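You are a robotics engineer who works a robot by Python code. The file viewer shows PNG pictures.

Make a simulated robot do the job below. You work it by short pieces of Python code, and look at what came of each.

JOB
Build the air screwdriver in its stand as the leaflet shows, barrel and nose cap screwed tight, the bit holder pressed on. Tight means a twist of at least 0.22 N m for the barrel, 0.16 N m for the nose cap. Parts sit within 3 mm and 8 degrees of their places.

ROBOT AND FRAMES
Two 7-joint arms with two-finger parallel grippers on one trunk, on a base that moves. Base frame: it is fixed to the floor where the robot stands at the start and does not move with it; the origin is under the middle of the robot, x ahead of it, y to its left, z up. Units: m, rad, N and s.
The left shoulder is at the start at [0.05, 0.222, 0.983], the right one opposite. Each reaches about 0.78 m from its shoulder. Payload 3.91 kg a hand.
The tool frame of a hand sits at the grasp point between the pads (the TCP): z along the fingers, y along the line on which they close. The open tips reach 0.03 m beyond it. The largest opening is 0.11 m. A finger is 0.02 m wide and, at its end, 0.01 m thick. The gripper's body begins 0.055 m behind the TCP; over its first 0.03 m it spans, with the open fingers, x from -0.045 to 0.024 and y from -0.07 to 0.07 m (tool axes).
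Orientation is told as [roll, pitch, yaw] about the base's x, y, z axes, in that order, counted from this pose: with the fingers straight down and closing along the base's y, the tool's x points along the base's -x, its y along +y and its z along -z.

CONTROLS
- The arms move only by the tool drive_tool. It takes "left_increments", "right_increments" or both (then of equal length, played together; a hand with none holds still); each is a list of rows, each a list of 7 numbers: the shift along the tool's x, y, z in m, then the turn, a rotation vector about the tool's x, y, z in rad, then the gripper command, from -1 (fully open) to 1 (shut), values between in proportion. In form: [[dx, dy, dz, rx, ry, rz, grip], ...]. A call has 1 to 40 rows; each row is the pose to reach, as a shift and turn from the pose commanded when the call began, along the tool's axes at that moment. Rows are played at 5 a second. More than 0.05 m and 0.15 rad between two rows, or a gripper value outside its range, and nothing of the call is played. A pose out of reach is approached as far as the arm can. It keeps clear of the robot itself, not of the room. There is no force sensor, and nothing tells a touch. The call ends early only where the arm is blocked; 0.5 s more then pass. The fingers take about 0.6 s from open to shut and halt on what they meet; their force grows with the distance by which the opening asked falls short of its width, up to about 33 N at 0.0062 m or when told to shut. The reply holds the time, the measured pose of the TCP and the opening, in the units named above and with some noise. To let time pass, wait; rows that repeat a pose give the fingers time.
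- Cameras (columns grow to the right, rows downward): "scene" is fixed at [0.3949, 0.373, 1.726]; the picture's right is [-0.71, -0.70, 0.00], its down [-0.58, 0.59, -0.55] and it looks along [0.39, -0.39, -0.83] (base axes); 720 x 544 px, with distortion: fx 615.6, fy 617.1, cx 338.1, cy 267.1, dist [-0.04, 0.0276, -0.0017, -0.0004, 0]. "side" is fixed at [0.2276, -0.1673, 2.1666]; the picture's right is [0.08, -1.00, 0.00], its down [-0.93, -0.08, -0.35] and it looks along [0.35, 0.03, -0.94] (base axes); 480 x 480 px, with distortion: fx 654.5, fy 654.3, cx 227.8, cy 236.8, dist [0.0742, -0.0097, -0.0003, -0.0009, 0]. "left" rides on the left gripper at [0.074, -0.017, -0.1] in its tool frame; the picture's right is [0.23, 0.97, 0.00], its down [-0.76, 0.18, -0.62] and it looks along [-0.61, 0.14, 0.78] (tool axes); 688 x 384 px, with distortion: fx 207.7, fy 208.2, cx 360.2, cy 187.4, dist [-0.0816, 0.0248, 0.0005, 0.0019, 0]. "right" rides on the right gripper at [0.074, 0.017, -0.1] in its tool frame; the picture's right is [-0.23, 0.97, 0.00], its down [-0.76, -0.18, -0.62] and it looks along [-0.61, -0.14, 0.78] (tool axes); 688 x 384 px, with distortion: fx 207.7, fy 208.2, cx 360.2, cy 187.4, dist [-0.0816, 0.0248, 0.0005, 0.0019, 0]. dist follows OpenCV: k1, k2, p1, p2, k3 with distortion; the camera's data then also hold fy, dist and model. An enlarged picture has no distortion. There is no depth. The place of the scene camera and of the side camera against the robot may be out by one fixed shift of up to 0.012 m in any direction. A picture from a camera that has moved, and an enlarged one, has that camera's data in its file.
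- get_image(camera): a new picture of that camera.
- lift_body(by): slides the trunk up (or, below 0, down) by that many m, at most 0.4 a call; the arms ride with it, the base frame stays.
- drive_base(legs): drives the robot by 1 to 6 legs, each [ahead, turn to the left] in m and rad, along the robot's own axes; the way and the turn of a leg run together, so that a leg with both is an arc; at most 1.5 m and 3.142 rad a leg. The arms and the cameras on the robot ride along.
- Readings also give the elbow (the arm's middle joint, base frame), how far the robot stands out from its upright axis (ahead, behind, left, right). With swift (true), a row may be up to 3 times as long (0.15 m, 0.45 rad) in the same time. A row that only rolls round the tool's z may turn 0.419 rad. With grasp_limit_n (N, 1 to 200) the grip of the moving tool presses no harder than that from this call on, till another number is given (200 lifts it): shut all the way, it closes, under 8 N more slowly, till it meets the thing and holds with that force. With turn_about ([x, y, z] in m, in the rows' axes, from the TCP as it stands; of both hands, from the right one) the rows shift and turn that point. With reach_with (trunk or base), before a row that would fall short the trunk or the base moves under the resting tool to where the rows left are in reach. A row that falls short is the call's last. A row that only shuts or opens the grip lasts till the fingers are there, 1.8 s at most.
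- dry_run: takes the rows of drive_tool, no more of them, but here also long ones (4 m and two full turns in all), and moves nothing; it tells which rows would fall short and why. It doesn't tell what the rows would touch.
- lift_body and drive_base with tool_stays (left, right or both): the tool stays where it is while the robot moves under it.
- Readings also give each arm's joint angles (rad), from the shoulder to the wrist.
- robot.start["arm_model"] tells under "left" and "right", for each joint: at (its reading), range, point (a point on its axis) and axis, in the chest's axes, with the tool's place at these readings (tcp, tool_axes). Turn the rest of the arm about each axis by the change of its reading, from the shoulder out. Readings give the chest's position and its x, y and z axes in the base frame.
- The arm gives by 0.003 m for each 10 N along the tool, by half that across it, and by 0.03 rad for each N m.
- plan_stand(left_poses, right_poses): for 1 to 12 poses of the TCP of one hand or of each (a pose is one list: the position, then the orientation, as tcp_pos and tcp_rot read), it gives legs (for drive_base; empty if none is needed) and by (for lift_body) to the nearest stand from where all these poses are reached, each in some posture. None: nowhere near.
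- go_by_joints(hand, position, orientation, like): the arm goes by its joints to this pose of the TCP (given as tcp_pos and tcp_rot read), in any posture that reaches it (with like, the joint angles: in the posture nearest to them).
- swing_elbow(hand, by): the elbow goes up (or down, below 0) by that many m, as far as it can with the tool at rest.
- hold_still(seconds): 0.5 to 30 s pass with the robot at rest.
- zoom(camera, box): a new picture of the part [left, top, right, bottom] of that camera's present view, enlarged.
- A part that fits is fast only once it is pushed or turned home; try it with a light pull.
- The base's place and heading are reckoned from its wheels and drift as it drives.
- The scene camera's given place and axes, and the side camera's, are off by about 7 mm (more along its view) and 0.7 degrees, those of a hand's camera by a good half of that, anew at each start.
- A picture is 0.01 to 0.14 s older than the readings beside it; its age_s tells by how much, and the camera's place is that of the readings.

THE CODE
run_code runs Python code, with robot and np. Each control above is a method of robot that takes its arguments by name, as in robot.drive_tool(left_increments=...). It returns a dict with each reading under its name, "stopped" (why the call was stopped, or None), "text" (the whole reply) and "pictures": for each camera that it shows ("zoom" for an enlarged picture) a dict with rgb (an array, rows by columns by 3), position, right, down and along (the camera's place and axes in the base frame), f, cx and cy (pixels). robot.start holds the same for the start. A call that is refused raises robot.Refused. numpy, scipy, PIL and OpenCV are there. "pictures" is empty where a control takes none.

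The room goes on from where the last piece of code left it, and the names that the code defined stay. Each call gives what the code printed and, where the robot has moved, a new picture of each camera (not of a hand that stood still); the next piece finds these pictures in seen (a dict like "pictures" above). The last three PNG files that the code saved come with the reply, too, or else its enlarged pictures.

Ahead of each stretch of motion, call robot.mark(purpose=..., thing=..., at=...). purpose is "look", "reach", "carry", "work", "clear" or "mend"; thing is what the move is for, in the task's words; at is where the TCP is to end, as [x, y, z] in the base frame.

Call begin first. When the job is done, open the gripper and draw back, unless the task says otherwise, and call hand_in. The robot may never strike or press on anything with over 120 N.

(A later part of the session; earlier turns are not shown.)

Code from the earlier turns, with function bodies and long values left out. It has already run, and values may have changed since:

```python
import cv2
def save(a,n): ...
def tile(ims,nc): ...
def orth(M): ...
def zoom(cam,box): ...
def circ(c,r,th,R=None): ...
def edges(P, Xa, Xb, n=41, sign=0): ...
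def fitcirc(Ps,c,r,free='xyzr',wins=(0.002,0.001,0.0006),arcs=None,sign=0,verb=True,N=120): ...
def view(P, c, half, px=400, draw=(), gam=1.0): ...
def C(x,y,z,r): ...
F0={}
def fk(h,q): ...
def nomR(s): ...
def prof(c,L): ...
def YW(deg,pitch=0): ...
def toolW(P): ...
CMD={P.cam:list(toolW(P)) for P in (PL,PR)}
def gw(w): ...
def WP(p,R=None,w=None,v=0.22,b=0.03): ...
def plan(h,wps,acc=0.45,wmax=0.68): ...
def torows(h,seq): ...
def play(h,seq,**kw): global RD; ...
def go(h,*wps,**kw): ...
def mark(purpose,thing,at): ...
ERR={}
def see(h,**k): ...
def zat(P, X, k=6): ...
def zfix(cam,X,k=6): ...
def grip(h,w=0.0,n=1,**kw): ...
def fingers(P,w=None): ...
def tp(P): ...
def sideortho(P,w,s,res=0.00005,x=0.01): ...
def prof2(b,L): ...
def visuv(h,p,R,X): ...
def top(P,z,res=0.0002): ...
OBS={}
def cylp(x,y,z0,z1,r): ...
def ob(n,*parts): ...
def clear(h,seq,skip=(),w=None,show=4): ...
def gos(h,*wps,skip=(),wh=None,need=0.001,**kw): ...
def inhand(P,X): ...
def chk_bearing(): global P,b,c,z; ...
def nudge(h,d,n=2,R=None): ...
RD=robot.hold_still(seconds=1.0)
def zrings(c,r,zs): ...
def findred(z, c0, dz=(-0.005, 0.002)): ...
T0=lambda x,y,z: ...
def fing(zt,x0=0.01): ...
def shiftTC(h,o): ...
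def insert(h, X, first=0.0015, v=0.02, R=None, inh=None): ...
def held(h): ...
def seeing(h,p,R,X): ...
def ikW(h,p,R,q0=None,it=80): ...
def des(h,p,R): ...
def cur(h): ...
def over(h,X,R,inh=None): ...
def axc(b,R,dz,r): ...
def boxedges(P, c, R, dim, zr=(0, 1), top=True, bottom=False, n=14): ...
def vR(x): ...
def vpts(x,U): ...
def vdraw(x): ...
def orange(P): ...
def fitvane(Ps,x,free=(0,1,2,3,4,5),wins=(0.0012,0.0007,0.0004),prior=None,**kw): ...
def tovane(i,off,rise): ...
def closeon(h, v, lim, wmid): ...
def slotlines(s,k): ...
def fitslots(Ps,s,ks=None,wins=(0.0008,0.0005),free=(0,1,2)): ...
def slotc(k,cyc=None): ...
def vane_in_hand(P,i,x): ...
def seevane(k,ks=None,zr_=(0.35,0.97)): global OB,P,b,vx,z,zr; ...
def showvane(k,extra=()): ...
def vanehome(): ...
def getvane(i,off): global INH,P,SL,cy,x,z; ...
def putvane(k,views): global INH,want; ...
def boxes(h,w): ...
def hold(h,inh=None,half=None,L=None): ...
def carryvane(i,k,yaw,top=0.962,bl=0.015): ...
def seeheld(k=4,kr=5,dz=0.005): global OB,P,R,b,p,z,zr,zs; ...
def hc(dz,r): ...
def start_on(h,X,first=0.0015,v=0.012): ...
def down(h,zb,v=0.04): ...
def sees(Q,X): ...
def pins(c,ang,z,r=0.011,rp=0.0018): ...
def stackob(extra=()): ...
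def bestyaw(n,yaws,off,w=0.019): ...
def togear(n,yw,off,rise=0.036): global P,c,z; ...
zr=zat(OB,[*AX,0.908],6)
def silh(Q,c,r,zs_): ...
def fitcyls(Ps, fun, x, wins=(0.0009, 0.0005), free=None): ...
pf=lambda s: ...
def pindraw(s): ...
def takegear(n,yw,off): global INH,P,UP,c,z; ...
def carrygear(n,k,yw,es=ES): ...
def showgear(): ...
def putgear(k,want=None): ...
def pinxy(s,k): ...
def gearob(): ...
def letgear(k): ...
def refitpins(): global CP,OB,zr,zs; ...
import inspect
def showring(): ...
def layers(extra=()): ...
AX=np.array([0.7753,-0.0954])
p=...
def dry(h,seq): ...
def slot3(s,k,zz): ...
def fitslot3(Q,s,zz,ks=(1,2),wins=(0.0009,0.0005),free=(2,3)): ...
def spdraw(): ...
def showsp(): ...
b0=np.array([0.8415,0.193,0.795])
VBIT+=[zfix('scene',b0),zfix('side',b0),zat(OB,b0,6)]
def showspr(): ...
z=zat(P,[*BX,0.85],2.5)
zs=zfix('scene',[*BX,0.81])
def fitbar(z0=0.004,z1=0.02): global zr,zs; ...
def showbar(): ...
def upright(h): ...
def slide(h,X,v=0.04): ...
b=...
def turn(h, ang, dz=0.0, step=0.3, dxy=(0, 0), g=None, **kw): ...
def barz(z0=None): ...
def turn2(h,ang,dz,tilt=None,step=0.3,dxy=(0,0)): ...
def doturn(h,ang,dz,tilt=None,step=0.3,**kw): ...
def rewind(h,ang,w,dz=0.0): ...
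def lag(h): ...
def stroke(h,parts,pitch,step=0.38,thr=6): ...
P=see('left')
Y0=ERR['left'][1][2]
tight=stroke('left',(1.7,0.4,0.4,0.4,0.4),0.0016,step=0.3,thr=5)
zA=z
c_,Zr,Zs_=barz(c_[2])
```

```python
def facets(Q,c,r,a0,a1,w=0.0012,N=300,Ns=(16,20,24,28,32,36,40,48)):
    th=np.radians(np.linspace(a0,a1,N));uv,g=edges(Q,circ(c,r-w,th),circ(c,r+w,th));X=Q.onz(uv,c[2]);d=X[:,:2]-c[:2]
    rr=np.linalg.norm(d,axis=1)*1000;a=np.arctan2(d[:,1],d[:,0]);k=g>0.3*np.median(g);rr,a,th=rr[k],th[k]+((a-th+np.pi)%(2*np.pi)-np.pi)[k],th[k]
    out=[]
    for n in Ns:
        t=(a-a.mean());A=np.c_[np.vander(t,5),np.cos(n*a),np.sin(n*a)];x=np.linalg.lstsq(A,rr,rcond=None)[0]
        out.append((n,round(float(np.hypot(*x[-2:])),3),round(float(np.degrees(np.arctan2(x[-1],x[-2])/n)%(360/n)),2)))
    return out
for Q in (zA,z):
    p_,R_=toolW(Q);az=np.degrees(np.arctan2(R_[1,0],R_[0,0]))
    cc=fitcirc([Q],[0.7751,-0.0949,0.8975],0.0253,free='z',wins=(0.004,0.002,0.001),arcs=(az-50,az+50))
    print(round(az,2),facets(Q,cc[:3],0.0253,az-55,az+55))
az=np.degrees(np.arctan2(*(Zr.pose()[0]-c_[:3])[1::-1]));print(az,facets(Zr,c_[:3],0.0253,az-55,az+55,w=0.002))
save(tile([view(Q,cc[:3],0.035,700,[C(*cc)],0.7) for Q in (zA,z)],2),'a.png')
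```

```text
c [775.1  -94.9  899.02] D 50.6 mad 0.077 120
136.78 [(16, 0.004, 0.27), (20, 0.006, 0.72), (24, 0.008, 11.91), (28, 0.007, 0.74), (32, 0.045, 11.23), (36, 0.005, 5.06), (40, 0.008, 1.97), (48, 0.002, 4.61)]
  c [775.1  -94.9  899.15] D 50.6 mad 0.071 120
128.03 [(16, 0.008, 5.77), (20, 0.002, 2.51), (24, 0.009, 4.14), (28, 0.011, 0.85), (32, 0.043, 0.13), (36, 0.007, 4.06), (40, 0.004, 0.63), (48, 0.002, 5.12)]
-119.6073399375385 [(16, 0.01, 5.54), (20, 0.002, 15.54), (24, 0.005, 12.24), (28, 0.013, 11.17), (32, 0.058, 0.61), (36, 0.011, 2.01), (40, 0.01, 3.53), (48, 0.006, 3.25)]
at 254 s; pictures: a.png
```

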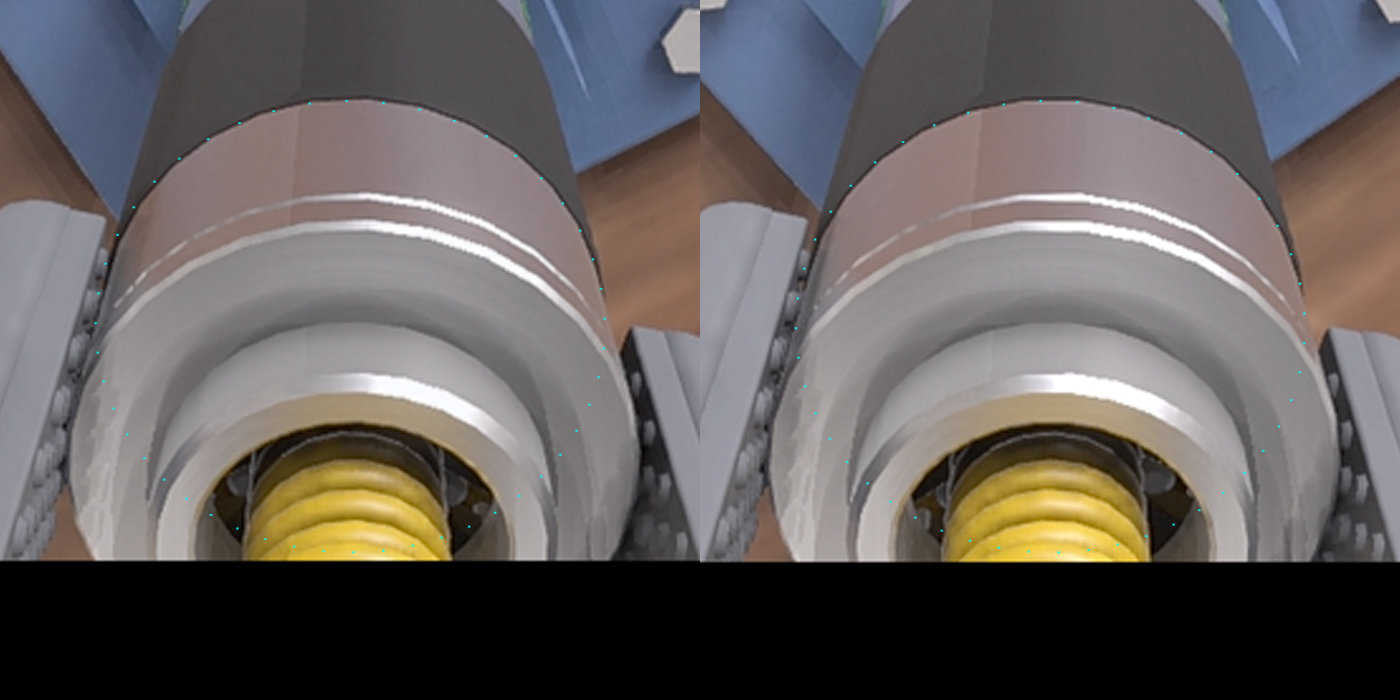

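```python
zA=z
play('left',[(CMD['left'][0].copy(),CMD['left'][1].copy(),1.0)]+turn2('left',0.13,0,step=0.07),grasp_limit_n=33);print('lag',lag('left'))
seeheld(3,4,dz=0.005)
p_,R_=toolW(z);az=np.degrees(np.arctan2(R_[1,0],R_[0,0]))
cc=fitcirc([z],[0.7751,-0.0949,0.899],0.0253,free='z',wins=(0.002,0.001),arcs=(az-50,az+50));print(round(az,2),facets(z,cc[:3],0.0253,az-55,az+55,Ns=(32,)))
cp=F0['cap'];VC=[zfix('side',cp[:3])]
save(tile([view(z,cc[:3],0.035,600,[C(*cc)],0.7),view(VC[0],cp[:3],0.04,600,[C(*cp),C(cp[0],cp[1],0.76,0.021)],0.6)],2),'a.png')
```

```text
left 3 rows t 255.1 cmd [775.3 -93.5 930.6] fk-cmd [ 4.8 -2.6  0.2] [ 3.  5. 26.] w 0.0494 q [ 1.78  0.13 -1.76  1.54  1.78 -1.42  0.45] chest z 1.1025
["left joints allow a turn about the tool's z of: [3.316, -3.142]"]
lag 25.659873933002345
loc left 153 mad 0.034 extra [-1.01 -2.9  -1.22  1.28  3.35 -3.19] sd [0.03 0.03 0.01 0.1  0.05 0.03]
  true [775.57 -95.21 930.05] [ -0.05   0.07 -58.31] true-cmd [ 0.26 -1.75 -0.52] [ 2.1  5.9 31. ] true-fk [-4.56  0.8  -0.74] [-0.9  0.5  5.4]
  held point [775.31 -94.91 826.04]
loc right 204 mad 0.042 extra [ 2.05 -4.16 -5.27  2.44  1.74 -0.56] sd [0.03 0.04 0.01 0.13 0.09 0.05]
  true [ 749.45 -303.45  909.57] [ 21.06 -15.96   0.19] true-cmd [-0.46  0.18 -0.43] [-2.4  1.4  2.7] true-fk [-2.99  1.16 -0.94] [1.6 1.5 1.9]
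  c [775.1  -94.9  899.03] D 50.6 mad 0.069 120
121.69 [(32, 0.04, 11.19)]
at 255 s; pictures: scene, left, side, a.png
```

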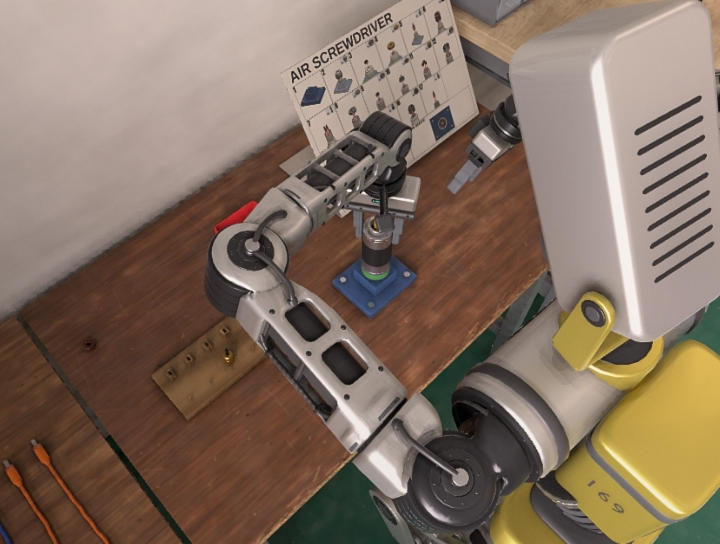

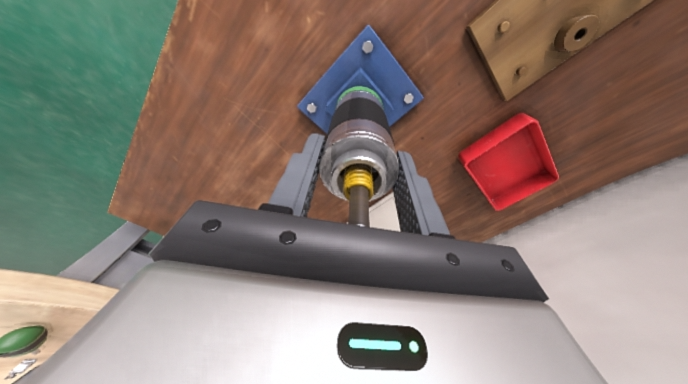

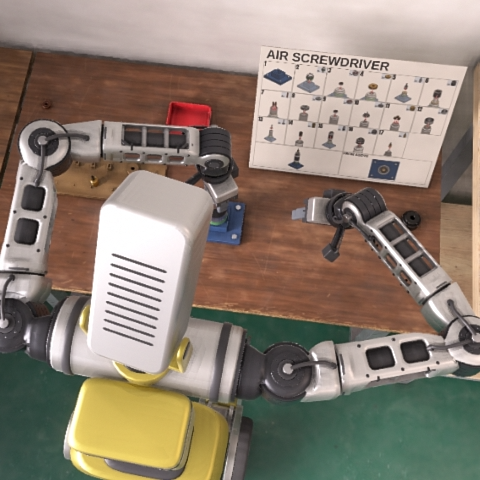

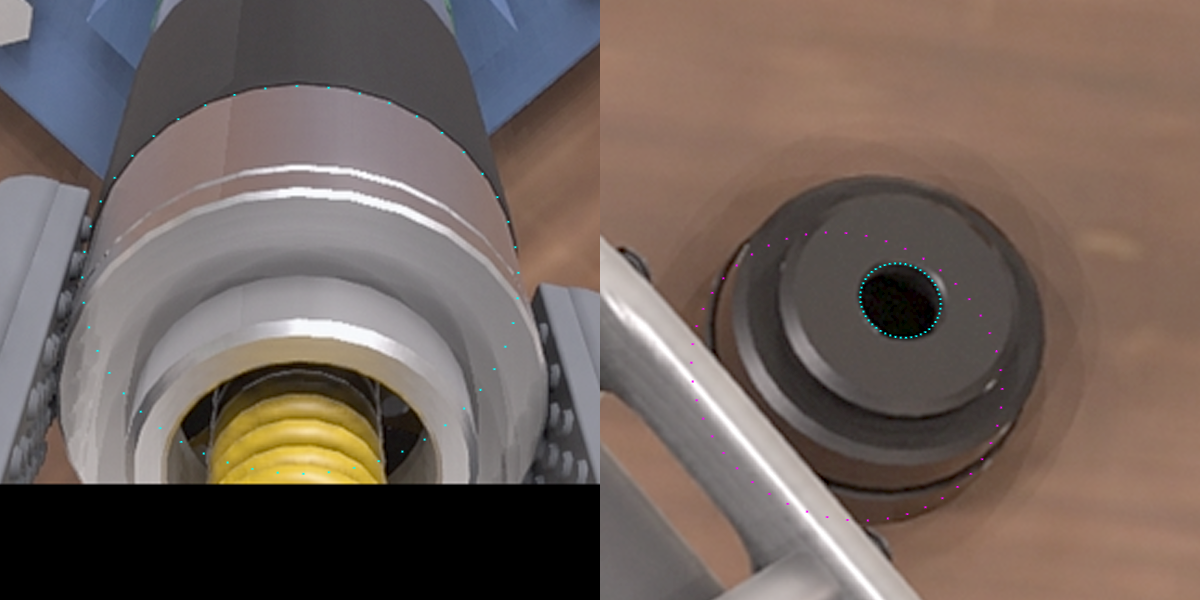

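```python
A_=zoom('side',[340,60,480,420]);B_=zoom('scene',[400,0,620,200])
print(RD['right_elbow'] if 'right_elbow' in RD else [k for k in RD])
for yw in (-45,-30,-15):
    q=ikW('right',np.array([0.8153,-0.5352,0.795]),YW(yw));print(yw,np.round(q[0],2))
im1=cv2.resize(A_.rgb,(900,900));im2=cv2.resize(B_.rgb,(int(900*B_.rgb.shape[1]/B_.rgb.shape[0]),900))
save(np.hstack([im1,im2]),'a.png')
```

```text
[0.4691, -0.5341, 1.0998]
-45 [ 1.35  0.99 -1.63  1.04 -1.55  1.3  -2.41]
-30 [ 1.35  0.99 -1.63  1.04 -1.55  1.3  -2.67]
-15 [ 1.35  0.99 -1.62  1.04 -1.56  1.31 -2.94]
at 255 s; pictures: none, as the robot has not moved
```

```python
print(A_.rgb.shape,B_.rgb.shape)
save(cv2.resize(A_.rgb,(720,720)),'c.png');save(B_.rgb,'d.png')
```

```text
(480, 480, 3) (546, 720, 3)
at 255 s; pictures: c.png, d.png
```

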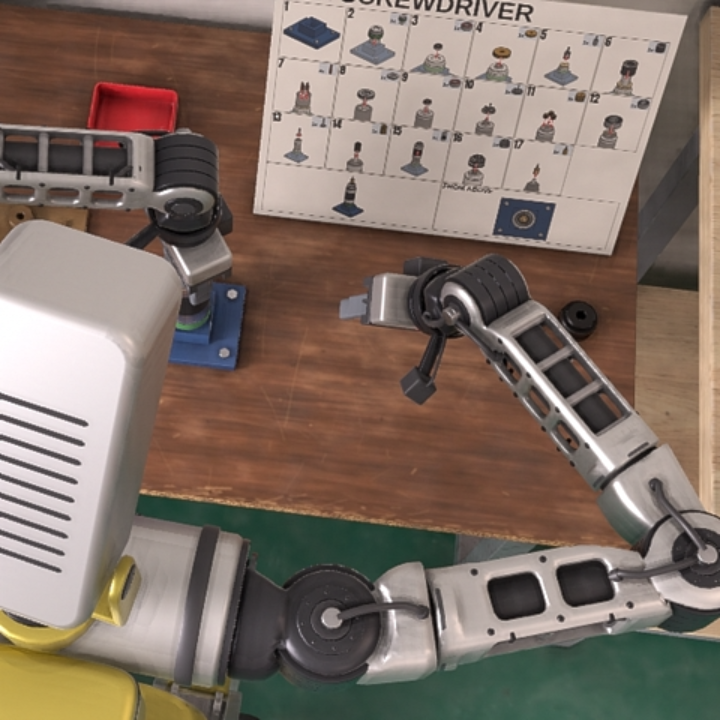

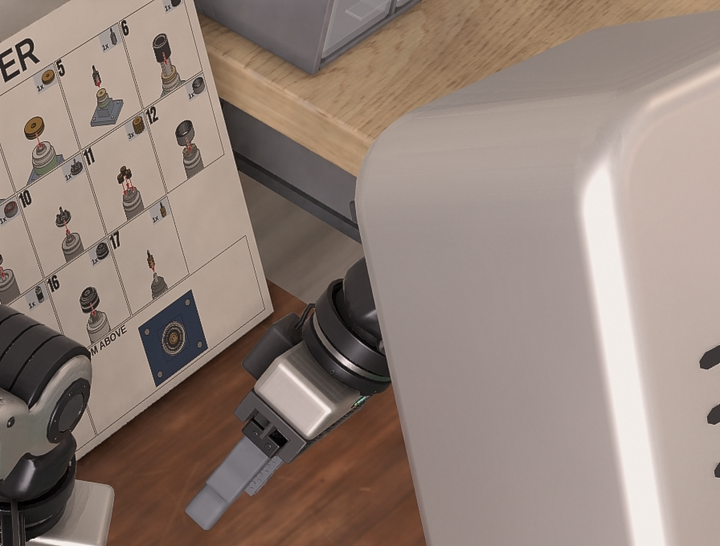

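```python
def plane(Q,u1,u2):
    o,d=Q.ray(np.array([u1,u2],float));n=np.cross(d[0],d[1]);return n/np.linalg.norm(n),o
n1,o1=plane(A_,np.array([712,20])*480/720,np.array([712,480])*480/720)
n2,o2=plane(B_,(215,45),(360,135))
for x in (0.6,0.8,1.0,1.1):
    M_=np.array([n1[1:],n2[1:]]);r_=np.array([n1@o1-n1[0]*x,n2@o2-n2[0]*x]);print(x,np.linalg.solve(M_,r_).round(3))
print('bin corner',B_.onz(np.array([[313.,73.]]),0.9))
Rc=orth(np.array(RD['chest axes']).T)
for zt in (0.795,0.85,0.92):
    q=ikW('right',np.array([0.8153,-0.5352,zt]),YW(-35))[0];pts=fk('right',q)[2]@Rc.T+RD['chest position'];print(zt,np.round(q,2),'elbow',pts[3].round(3),'wrist',pts[5].round(3))
for yw in (0,30,50):
    print(yw,np.round(ikW('right',np.array([0.775,-0.095,1.0]),YW(yw))[0],2),np.round(ikW('right',np.array([0.775,-0.095,0.96]),YW(yw))[0],2))
print(RD['right_joint angles'])
```

```text
0.6 [-0.641  0.88 ]
0.8 [-0.645  0.89 ]
1.0 [-0.649  0.901]
1.1 [-0.652  0.906]
bin corner [[ 0.9731 -0.6796  0.9   ]]
0.795 [ 1.35  0.99 -1.63  1.04 -1.55  1.3  -2.59] elbow [ 0.544 -0.501  1.062] wrist [ 0.82  -0.536  0.986]
0.85 [ 1.49  1.03 -1.65  1.11 -1.54  1.41 -2.56] elbow [ 0.537 -0.508  1.086] wrist [ 0.82  -0.536  1.041]
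0.92 [ 1.67  1.05 -1.71  1.13 -1.5   1.55 -2.55] elbow [ 0.533 -0.51   1.117] wrist [ 0.82  -0.536  1.111]
0 [ 1.96  0.34 -1.76  1.67 -1.21  1.49 -1.97] [ 1.86  0.35 -1.76  1.7  -1.31  1.45 -1.94]
30 [ 1.92  0.34 -1.72  1.67 -1.24  1.52 -2.48] [ 1.83  0.35 -1.73  1.7  -1.33  1.48 -2.45]
50 [ 1.87  0.35 -1.65  1.67 -1.29  1.57 -2.81] [ 1.79  0.36 -1.68  1.7  -1.37  1.51 -2.79]
[1.564, 1.29, -1.639, 2.063, -1.47, 1.068, -2.564]
at 255 s; pictures: none, as the robot has not moved
```

```python
OBS['bench']=np.array([[x,-0.643-0.02*(x-0.6),zz] for x in np.arange(0.45,1.1,0.005) for zz in np.arange(0.80,0.905,0.01)])
src=inspect.getsource(clear).replace("n!='leaflet'","n not in('leaflet','bench')");exec(src)
Vb=[VBIT[0],VBIT[2],VBIT[3],VBIT[4],VBIT[5],VBIT[6]]
bi=fitcyls([(Q,(0,)) for Q in Vb],lambda s:[(s[:2],s[2],0.772,0.780)],[0.8415,0.193,0.0085],wins=(0.0012,0.0007))
bi2=fitcyls([(Q,(0,)) for Q in Vb],lambda s:[(s[:2],s[2],0.785,0.790)],[0.8415,0.193,0.0085],wins=(0.0012,0.0007))
bi3=fitcyls([(Q,(0,)) for Q in Vb],lambda s:[(s[:2],s[2],0.798,0.806)],[0.8415,0.193,0.003],wins=(0.0012,0.0007))
e=[C(*bi[:2],0.770,bi[2]),C(*bi[:2],0.7915,bi2[2]),C(*bi[:2],0.793,0.007),C(*bi[:2],0.814,0.0005)]
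save(tile([view(Q,b0,0.032,500,e,0.7) for Q in Vb],3),'a.png')
```

```text
cyl [841.14 193.66   8.41] mad 0.115 162
  cyl [841.25 193.46   8.17] mad 0.145 159
  cyl [841.2  193.64   2.98] mad 0.095 167
at 255 s; pictures: a.png
```

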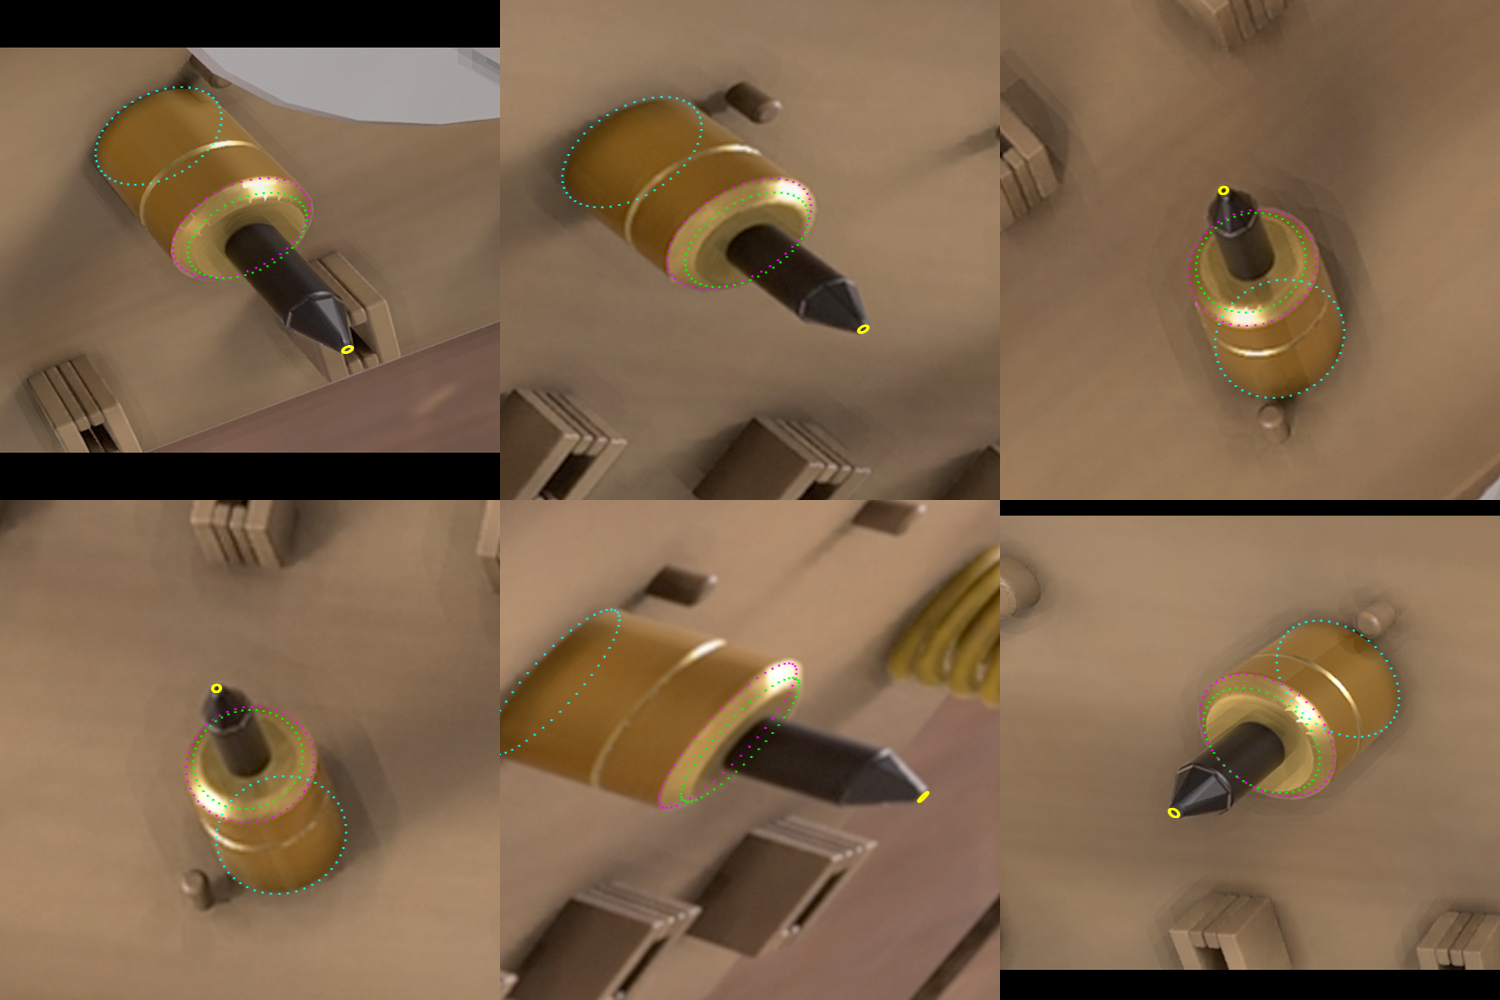

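```python
BI=np.array([0.8412,0.1936]);ob('bit',(841.2,193.6,770,793.5,8.4),(841.2,193.6,793,814,3))
ob('stack',(775.7,-95.5,760,802,38),(775.1,-94.9,802,923.7,25.3),(775.1,-94.9,923.7,933.3,16.6),(775.3,-95.3,933,944.5,8.5),(775.5,-95.2,917,972,5.1))
X=np.array([[0.775,-0.095,0.92],[0.775,-0.095,0.975],[0.75,-0.095,0.94],[0.80,-0.095,0.94]])
for y in (0.12,0.15):
  for zt in (0.96,1.0):
    print(y,zt,[(yw,round(seeing('left',[0.835,y,zt],YW(yw),X)[0])) for yw in (-40,-20,-10,0,10,20,40,60)])
```

```text
0.12 0.96 [(-40, 2), (-20, -99), (-10, -99), (0, -99), (10, -99), (20, -99), (40, -99), (60, -99)]
0.12 1.0 [(-40, 1), (-20, -6), (-10, -99), (0, -99), (10, -99), (20, -99), (40, -99), (60, -99)]
0.15 0.96 [(-40, 16), (-20, -99), (-10, -99), (0, -99), (10, -99), (20, -99), (40, -99), (60, -99)]
0.15 1.0 [(-40, 5), (-20, -99), (-10, -99), (0, -99), (10, -99), (20, -99), (40, -99), (60, -99)]
at 255 s; pictures: none, as the robot has not moved
```

```python
PW=np.array([0.835,0.15,0.96])
mark('clear','barrel',PW);grip('left',0.060);c0=CMD['left'][0]
gos('left',WP([c0[0],c0[1],1.018],v=0.2,b=0.012),WP([0.80,0.0,1.018],YW(-45),0.045,b=0.04),WP(PW,YW(-40),0.032),need=0.002)
OB=see('right',keep=False);OL=see('left',keep=False)
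SPN=[zfix('scene',[*AX,0.95]),zat(OB,[*AX,0.955],3),zat(OL,[*AX,0.95],4),zfix('side',[*AX,0.95])]
spc=fitcyls([(SPN[0],(0,)),(SPN[1],(0,))],lambda s:[(s[:2],s[2],0.953,0.969)],[*AX,0.005])
nk=fitcyls([(SPN[0],(0,)),(SPN[1],(0,))],lambda s:[(s[:2],s[2],0.925,0.931)],[0.7751,-0.0949,0.0165])
R=YW(-38);cp=F0['cap'];tgt=np.array([cp[0],cp[1],0.793+0.03]);c0=CMD['right'][0]
mark('reach','nose cap',tgt-[0,0,0.028])
w_=[WP([tgt[0]-0.005,tgt[1]+0.015,0.885],R,0.058,b=0.05),WP(tgt,v=0.16)]
dry('right',plan('right',w_))
gos('right',*w_,need=0.003)
P=see('right');z=zat(P,cp[:3]-[0,0,0.008],4)
c=fitcirc([z],cp[:3],cp[3],free='xyr',wins=(0.001,0.0006,0.0004))
save(tile([view(z,cp[:3]-[0,0,0.008],0.035,600,[C(*c),C(c[0],c[1],0.76,0.021)]+fingers(P),0.6)]+[view(Q,[*AX,0.95],0.04,600,[C(*spc[:2],0.9718,0.004),C(*nk[:2],0.9332,0.0129)],0.7) for Q in SPN],3),'a.png')
```

```text
left 1 rows t 255.6 cmd [775.3 -93.5 930.6] fk-cmd [ 4.8 -2.9  0.8] [ 2.  5. -1.] w 0.0605 q [ 1.78  0.13 -1.76  1.54  1.78 -1.42  0.42] chest z 1.1025
["left joints allow a turn about the tool's z of: [3.316, -3.142]"]
  clearance [('stack', 3.7, 'tip', 0), ('bit', 116.4, 'tip', 10), ('vh3', 147.7, 'tip', 10), ('vh2', 152.5, 'tip', 10)]
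left 11 rows t 258.4 cmd [835. 150. 960.] fk-cmd [6.7 0.1 0.1] [-1.  7. -1.] w 0.0324 q [ 1.86  0.83 -1.8   1.74  1.76 -1.53  0.29] chest z 1.1032
["left joints allow a turn about the tool's z of: [3.316, -2.793]"]
loc right 204 mad 0.044 extra [ 2.04 -4.01 -5.26  2.71  1.63 -0.51] sd [0.03 0.04 0.01 0.13 0.09 0.05]
  true [ 749.51 -303.63  909.52] [ 21.06 -15.94   0.18] true-cmd [-0.4   0.   -0.48] [-2.3  1.8  2.5] true-fk [-3.28 -0.57 -0.44] [0.6 0.9 2.1]
loc left 147 mad 0.03 extra [ 0.46 -3.1  -1.86  0.72  1.68 -2.81] sd [0.02 0.03 0.01 0.08 0.05 0.02]
  true [835.36 149.19 958.75] [ -0.23   0.35 -39.83] true-cmd [ 0.36 -0.81 -1.25] [0.8 7.2 2.9] true-fk [-6.31 -0.88 -1.38] [2. 0. 4.]
  cyl [775.08 -95.06   4.97] mad 0.056 55
  cyl [774.71 -94.45  16.47] mad 0.106 49
every row is in reach
  clearance [('cap', 8.3, 'tip', 9), ('bench', 21.2, 'body2', 9), ('leaflet', 69.7, 'tip', 9)]
right 10 rows t 260.9 cmd [ 815.3 -535.3  823. ] fk-cmd [ 2.3  0.  -0. ] [ 2.  0. -1.] w 0.0574 q [ 1.43  1.02 -1.67  1.09 -1.53  1.34 -2.52] chest z 1.1032
["right joints allow a turn about the tool's z of: [5.411, -0.349]"]
loc right 70 mad 0.073 extra [ 0.52 -3.   -3.92  3.17  0.19 -1.79] sd [0.11 0.12 0.05 0.67 0.48 0.27]
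  true [ 815.2  -534.72  822.78] [  0.21   0.14 -37.98] true-cmd [-0.13  0.53 -0.22] [ 4.4 -0.3  0.4] true-fk [-2.47  0.5  -0.19] [ 2.9 -0.4  1.5]
  c [ 815.38 -535.15  787.4 ] D 10.92 mad 0.069 115
at 261 s; pictures: scene, right, left, side, a.png
```

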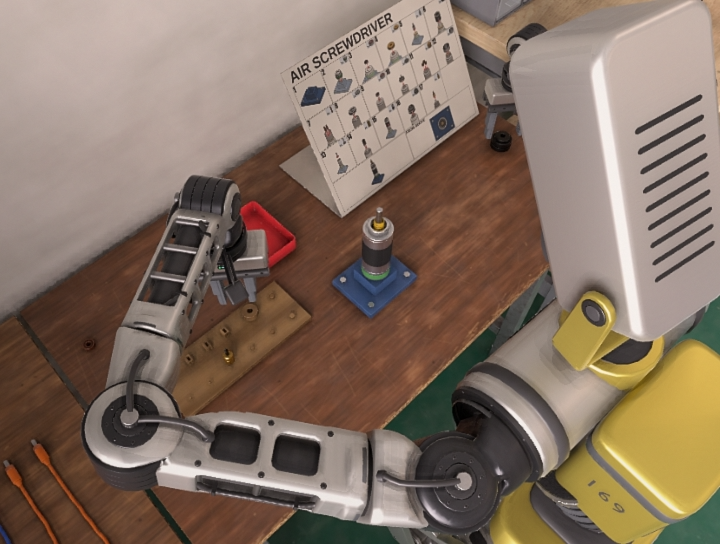

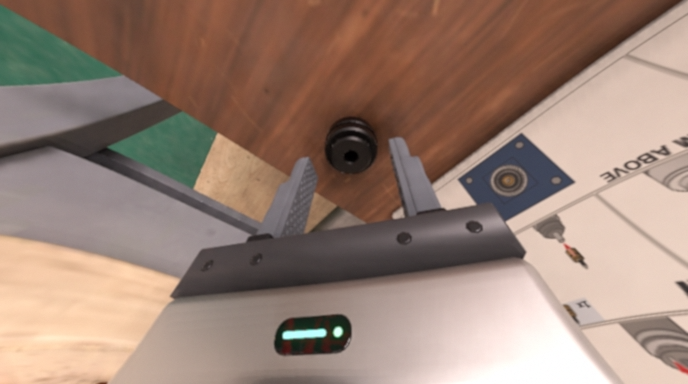

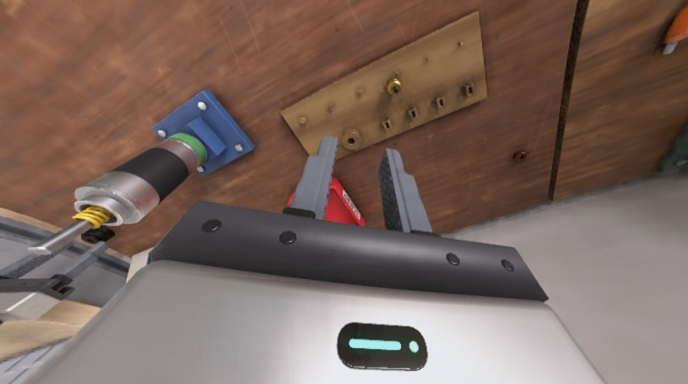

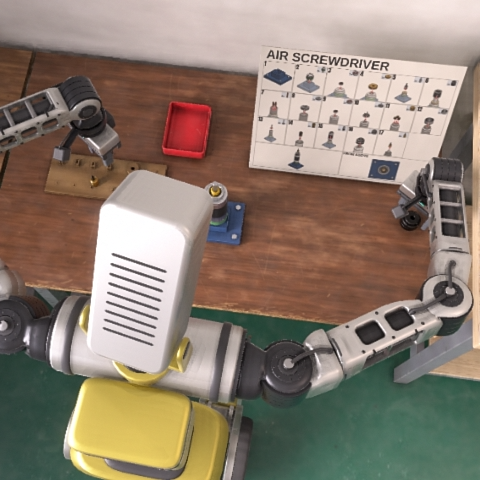

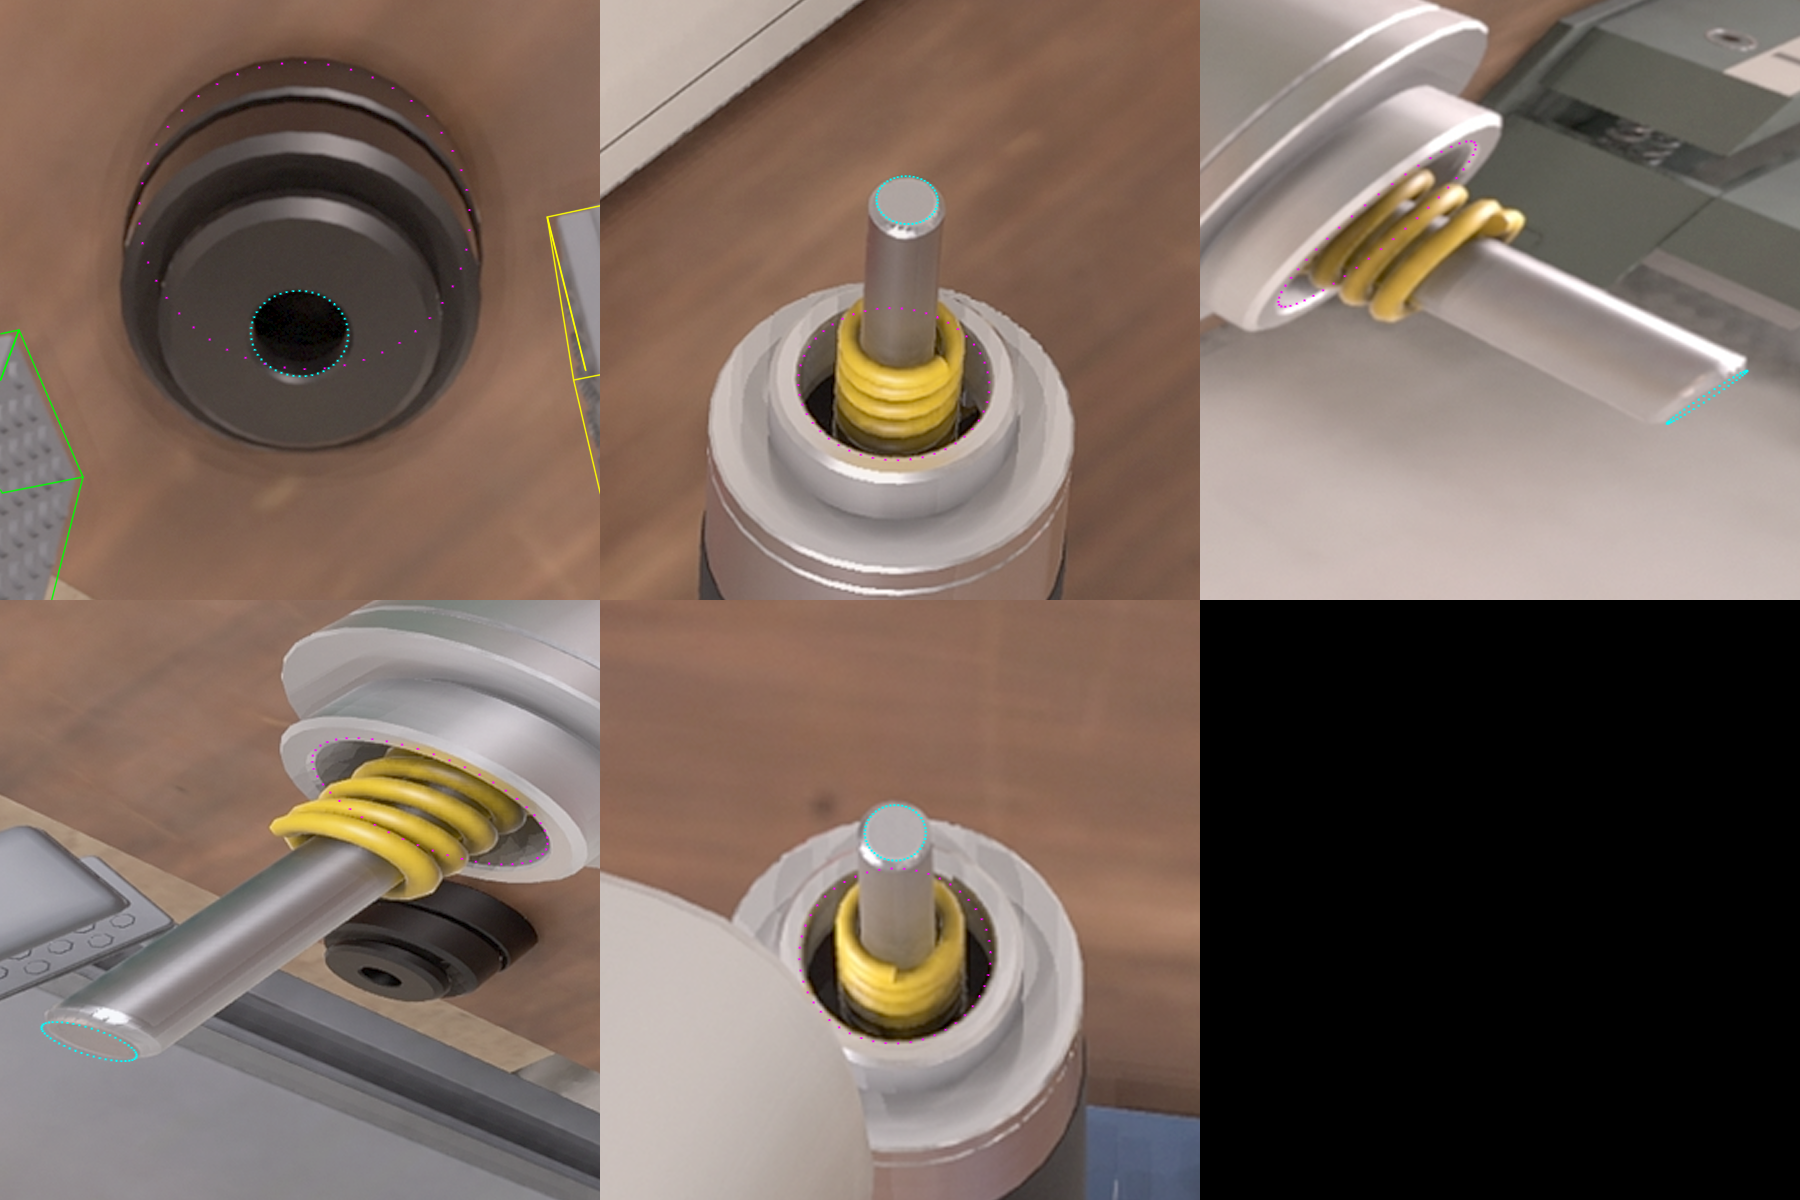

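```python
Vc=[z,zfix('scene',cp[:3]),zat(OL,cp[:3],6),zfix('side',cp[:3])]
k1=fitcyls([(Q,(0,)) for Q in Vc[:3]],lambda s:[(s[:2],s[2],0.762,0.767)],[*c[:2],0.0215],wins=(0.0015,0.0008))
k2=fitcyls([(Q,(0,)) for Q in Vc[:3]],lambda s:[(s[:2],s[2],0.772,0.777)],[*c[:2],0.0215],wins=(0.0015,0.0008))
az=142
ctop=fitcirc([z,Vc[1],Vc[3]],[*c[:2],0.7874],0.0135,free='xyzr',wins=(0.0012,0.0006))
ims=[view(Q,cp[:3]-[0,0,0.012],0.032,450,[C(*c),C(*c[:2],0.76,k1[2]),C(*c[:2],0.778,k2[2]),C(*ctop)],0.5) for Q in Vc]
assert np.linalg.norm(k1[:2]-c[:2])<0.001 and 0.02<k1[2]<0.023
R=YW(-38);p1,R1=des('right',np.array([*c[:2],0.7645+0.03]),R)
gos('right',WP(p1,R1,v=0.09),need=0.003)
grip('right',0,grasp_limit_n=20)
P=see('right');z=zat(P,cp[:3]-[0,0,0.008],4)
c=fitcirc([z],c[:3],c[3],free='xy',wins=(0.001,0.0006,0.0004))
ct2=fitcirc([z],[*c[:2],ctop[2]],ctop[3],free='xy',wins=(0.0008,0.0005))
TOPH=inhand(P,c[:3]);INH=inhand(P,[*c[:2],0.760]);UP=(TOPH-INH)/np.linalg.norm(TOPH-INH)
save(tile(ims+[view(z,cp[:3]-[0,0,0.008],0.032,450,[C(*c),C(c[0],c[1],0.76,k1[2]),C(*ct2)]+fingers(P),0.5)],3),'a.png')
```

```text
cyl [ 815.95 -535.28   21.23] mad 0.229 76
  cyl [ 815.58 -535.36   21.07] mad 0.211 78
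  c [ 815.55 -535.57  787.3 ] D 28.84 mad 0.114 309
  clearance [('cap', 6.7, 'tip', 2), ('bench', 19.3, 'body2', 2), ('leaflet', 57.8, 'body', 2)]
right 3 rows t 261.7 cmd [ 815.5 -535.7  794.7] fk-cmd [ 1.6 -1.3 -1.3] [ 2. -2. -1.] w 0.0574 q [ 1.39  0.99 -1.72  1.04 -1.5   1.26 -2.54] chest z 1.1057
["right joints allow a turn about the tool's z of: [5.585, -0.349]"]
right 1 rows t 262.7 cmd [ 815.5 -535.7  794.7] fk-cmd [ 1.6 -1.4 -1.1] [ 1. -2. -2.] w 0.0429 q [ 1.39  0.99 -1.72  1.04 -1.5   1.26 -2.54] chest z 1.1058
["right joints allow a turn about the tool's z of: [5.411, -0.349]"]
loc right 64 mad 0.097 extra [ 0.84 -4.35 -4.87 -0.88 -0.24 -1.39] sd [0.15 0.22 0.09 1.56 0.73 0.37]
  true [ 815.6  -535.36  794.73] [  0.19  -0.02 -38.  ] true-cmd [0.09 0.32 0.01] [ 2.5 -2.3  0. ] true-fk [-1.5   1.67  1.14] [ 1.6 -0.5  1.9]
  c [ 815.5  -535.04  787.4 ] D 10.92 mad 0.07 119
  c [ 815.75 -535.38  787.3 ] D 28.84 mad 0.065 104
  in hand [0.29 0.17 7.33]
  in hand [ 0.29  0.08 34.73]
at 263 s; pictures: scene, right, side, a.png
```

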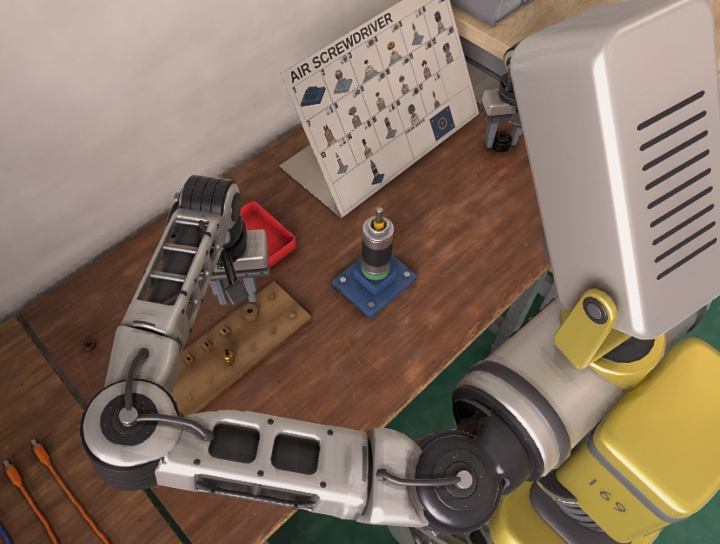

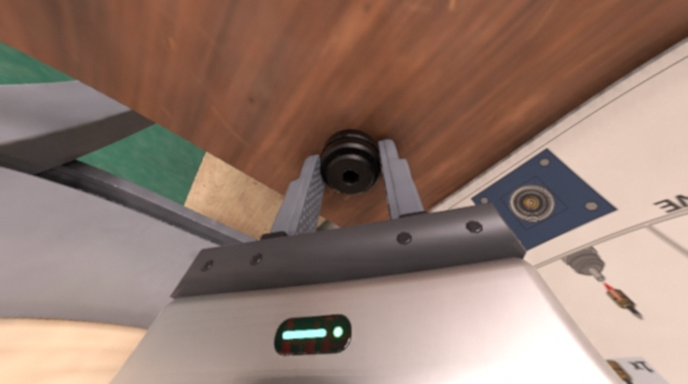

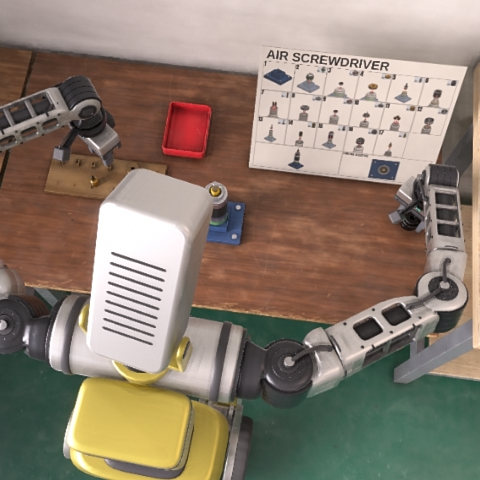

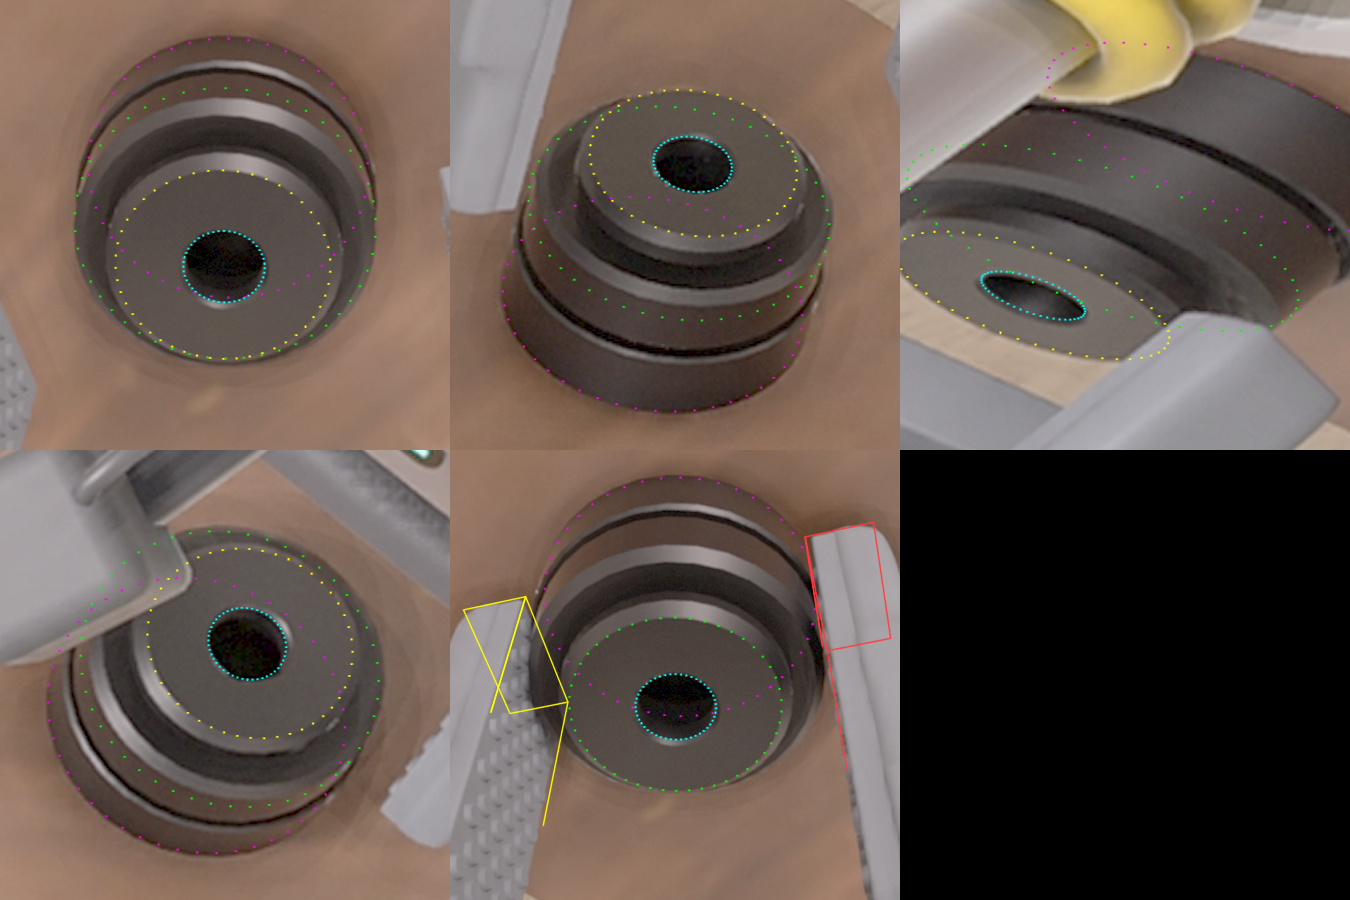

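```python
INH=np.array([0.0,0.00005,0.03473]);TOPH=np.array([0,0.00013,0.00733])
ERR['right']=(np.array([-0.0003,0.0002,-0.0004]),np.array([0.0,0.0,0.0]))
p1,R1=over('right',[*spc[:2],0.9565],YW(48));c0=CMD['right'][0]
mark('carry','nose cap',p1-[0,0,0.029]);OBS.pop('cap',None);hold('right',INH,(0.0215,0.0215),0.0274)
w_=[WP([c0[0],c0[1]+0.005,p1[2]+0.032],v=0.22,b=0.16),WP(p1+[0,0,0.032],R1,b=0.012),WP(p1,v=0.08)]
seq=plan('right',w_);dry('right',seq)
k_=max(i for i,(p_,R_,g_) in enumerate(seq) if np.linalg.norm(p_[:2]-p1[:2])>0.003)
print([(np.round((p_+R_@INH)*1000)).tolist() for p_,R_,g_ in seq[-7:]])
assert clear('right',seq[:k_+1],w=0.043)>0.005
hold('right');assert clear('right',seq,w=0.043)>0.005
play('right',seq)
def seeR(k=4,dz=0.01):
    global P,b,p,R,OL,z,zr,zs
    P,b=held('right');p,R=toolW(P);OL=see('left',keep=False)
    z=zat(P,b+[0,0,dz],k);zr=zat(OL,b+[0,0,0.0],3);zs=zfix('scene',b+[0,0,dz])
def showcap(): save(tile([view(Q,b+[0,0,0.005],0.038,600,[hc(0,0.0213),hc(0.0273,0.01442),C(*spc[:2],0.9718,0.004),C(*spc[:2],0.948,0.005)],0.6) for Q in(z,zr,zs)],3),'a.png')
seeR();upright('right');showcap()
```

```text
every row is in reach
[[787.0, -223.0, 989.0], [784.0, -184.0, 989.0], [780.0, -146.0, 989.0], [777.0, -111.0, 989.0], [775.0, -96.0, 981.0], [775.0, -95.0, 965.0], [775.0, -95.0, 957.0]]
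  clearance [('stack', 16.9, 'held', 16), ('bench', 19.3, 'body2', 0), ('leaflet', 59.1, 'body', 0)]
  clearance [('stack', 16.4, 'tip', 18), ('bench', 19.3, 'body2', 0), ('leaflet', 59.1, 'body', 0)]
right 20 rows t 267.1 cmd [775.4 -95.3 991.6] fk-cmd [4.9 0.3 0.9] [-5.  1. -4.] w 0.0429 q [ 1.74  0.35 -1.54  1.68 -1.4   1.65 -2.74] chest z 1.109
["right joints allow a turn about the tool's z of: [6.283, -0.175]"]
loc right 88 mad 0.041 extra [ 5.76 -5.27 -4.68 -1.05 -0.18 -1.83] sd [0.08 0.12 0.05 0.35 0.18 0.11]
  true [773.84 -94.41 991.07] [-0.1   0.29 47.9 ] true-cmd [-1.58  0.89 -0.56] [-4.8  2.1 -1.7] true-fk [-6.49  0.62 -1.43] [0.2 1.5 2.2]
  held point [773.73 -94.55 956.34]
loc left 145 mad 0.031 extra [ 0.5  -3.12 -1.79  0.76  1.63 -2.86] sd [0.02 0.03 0.01 0.08 0.05 0.03]
  true [835.45 149.11 959.07] [ -0.23   0.37 -39.86] true-cmd [ 0.45 -0.89 -0.93] [1.1 7.4 2.4] true-fk [-7.66  0.16 -1.28] [-0.2  0.1  4.6]
  lean mrad [ 7.3  0.2 -0. ]
at 267 s; pictures: scene, right, side, a.png
```

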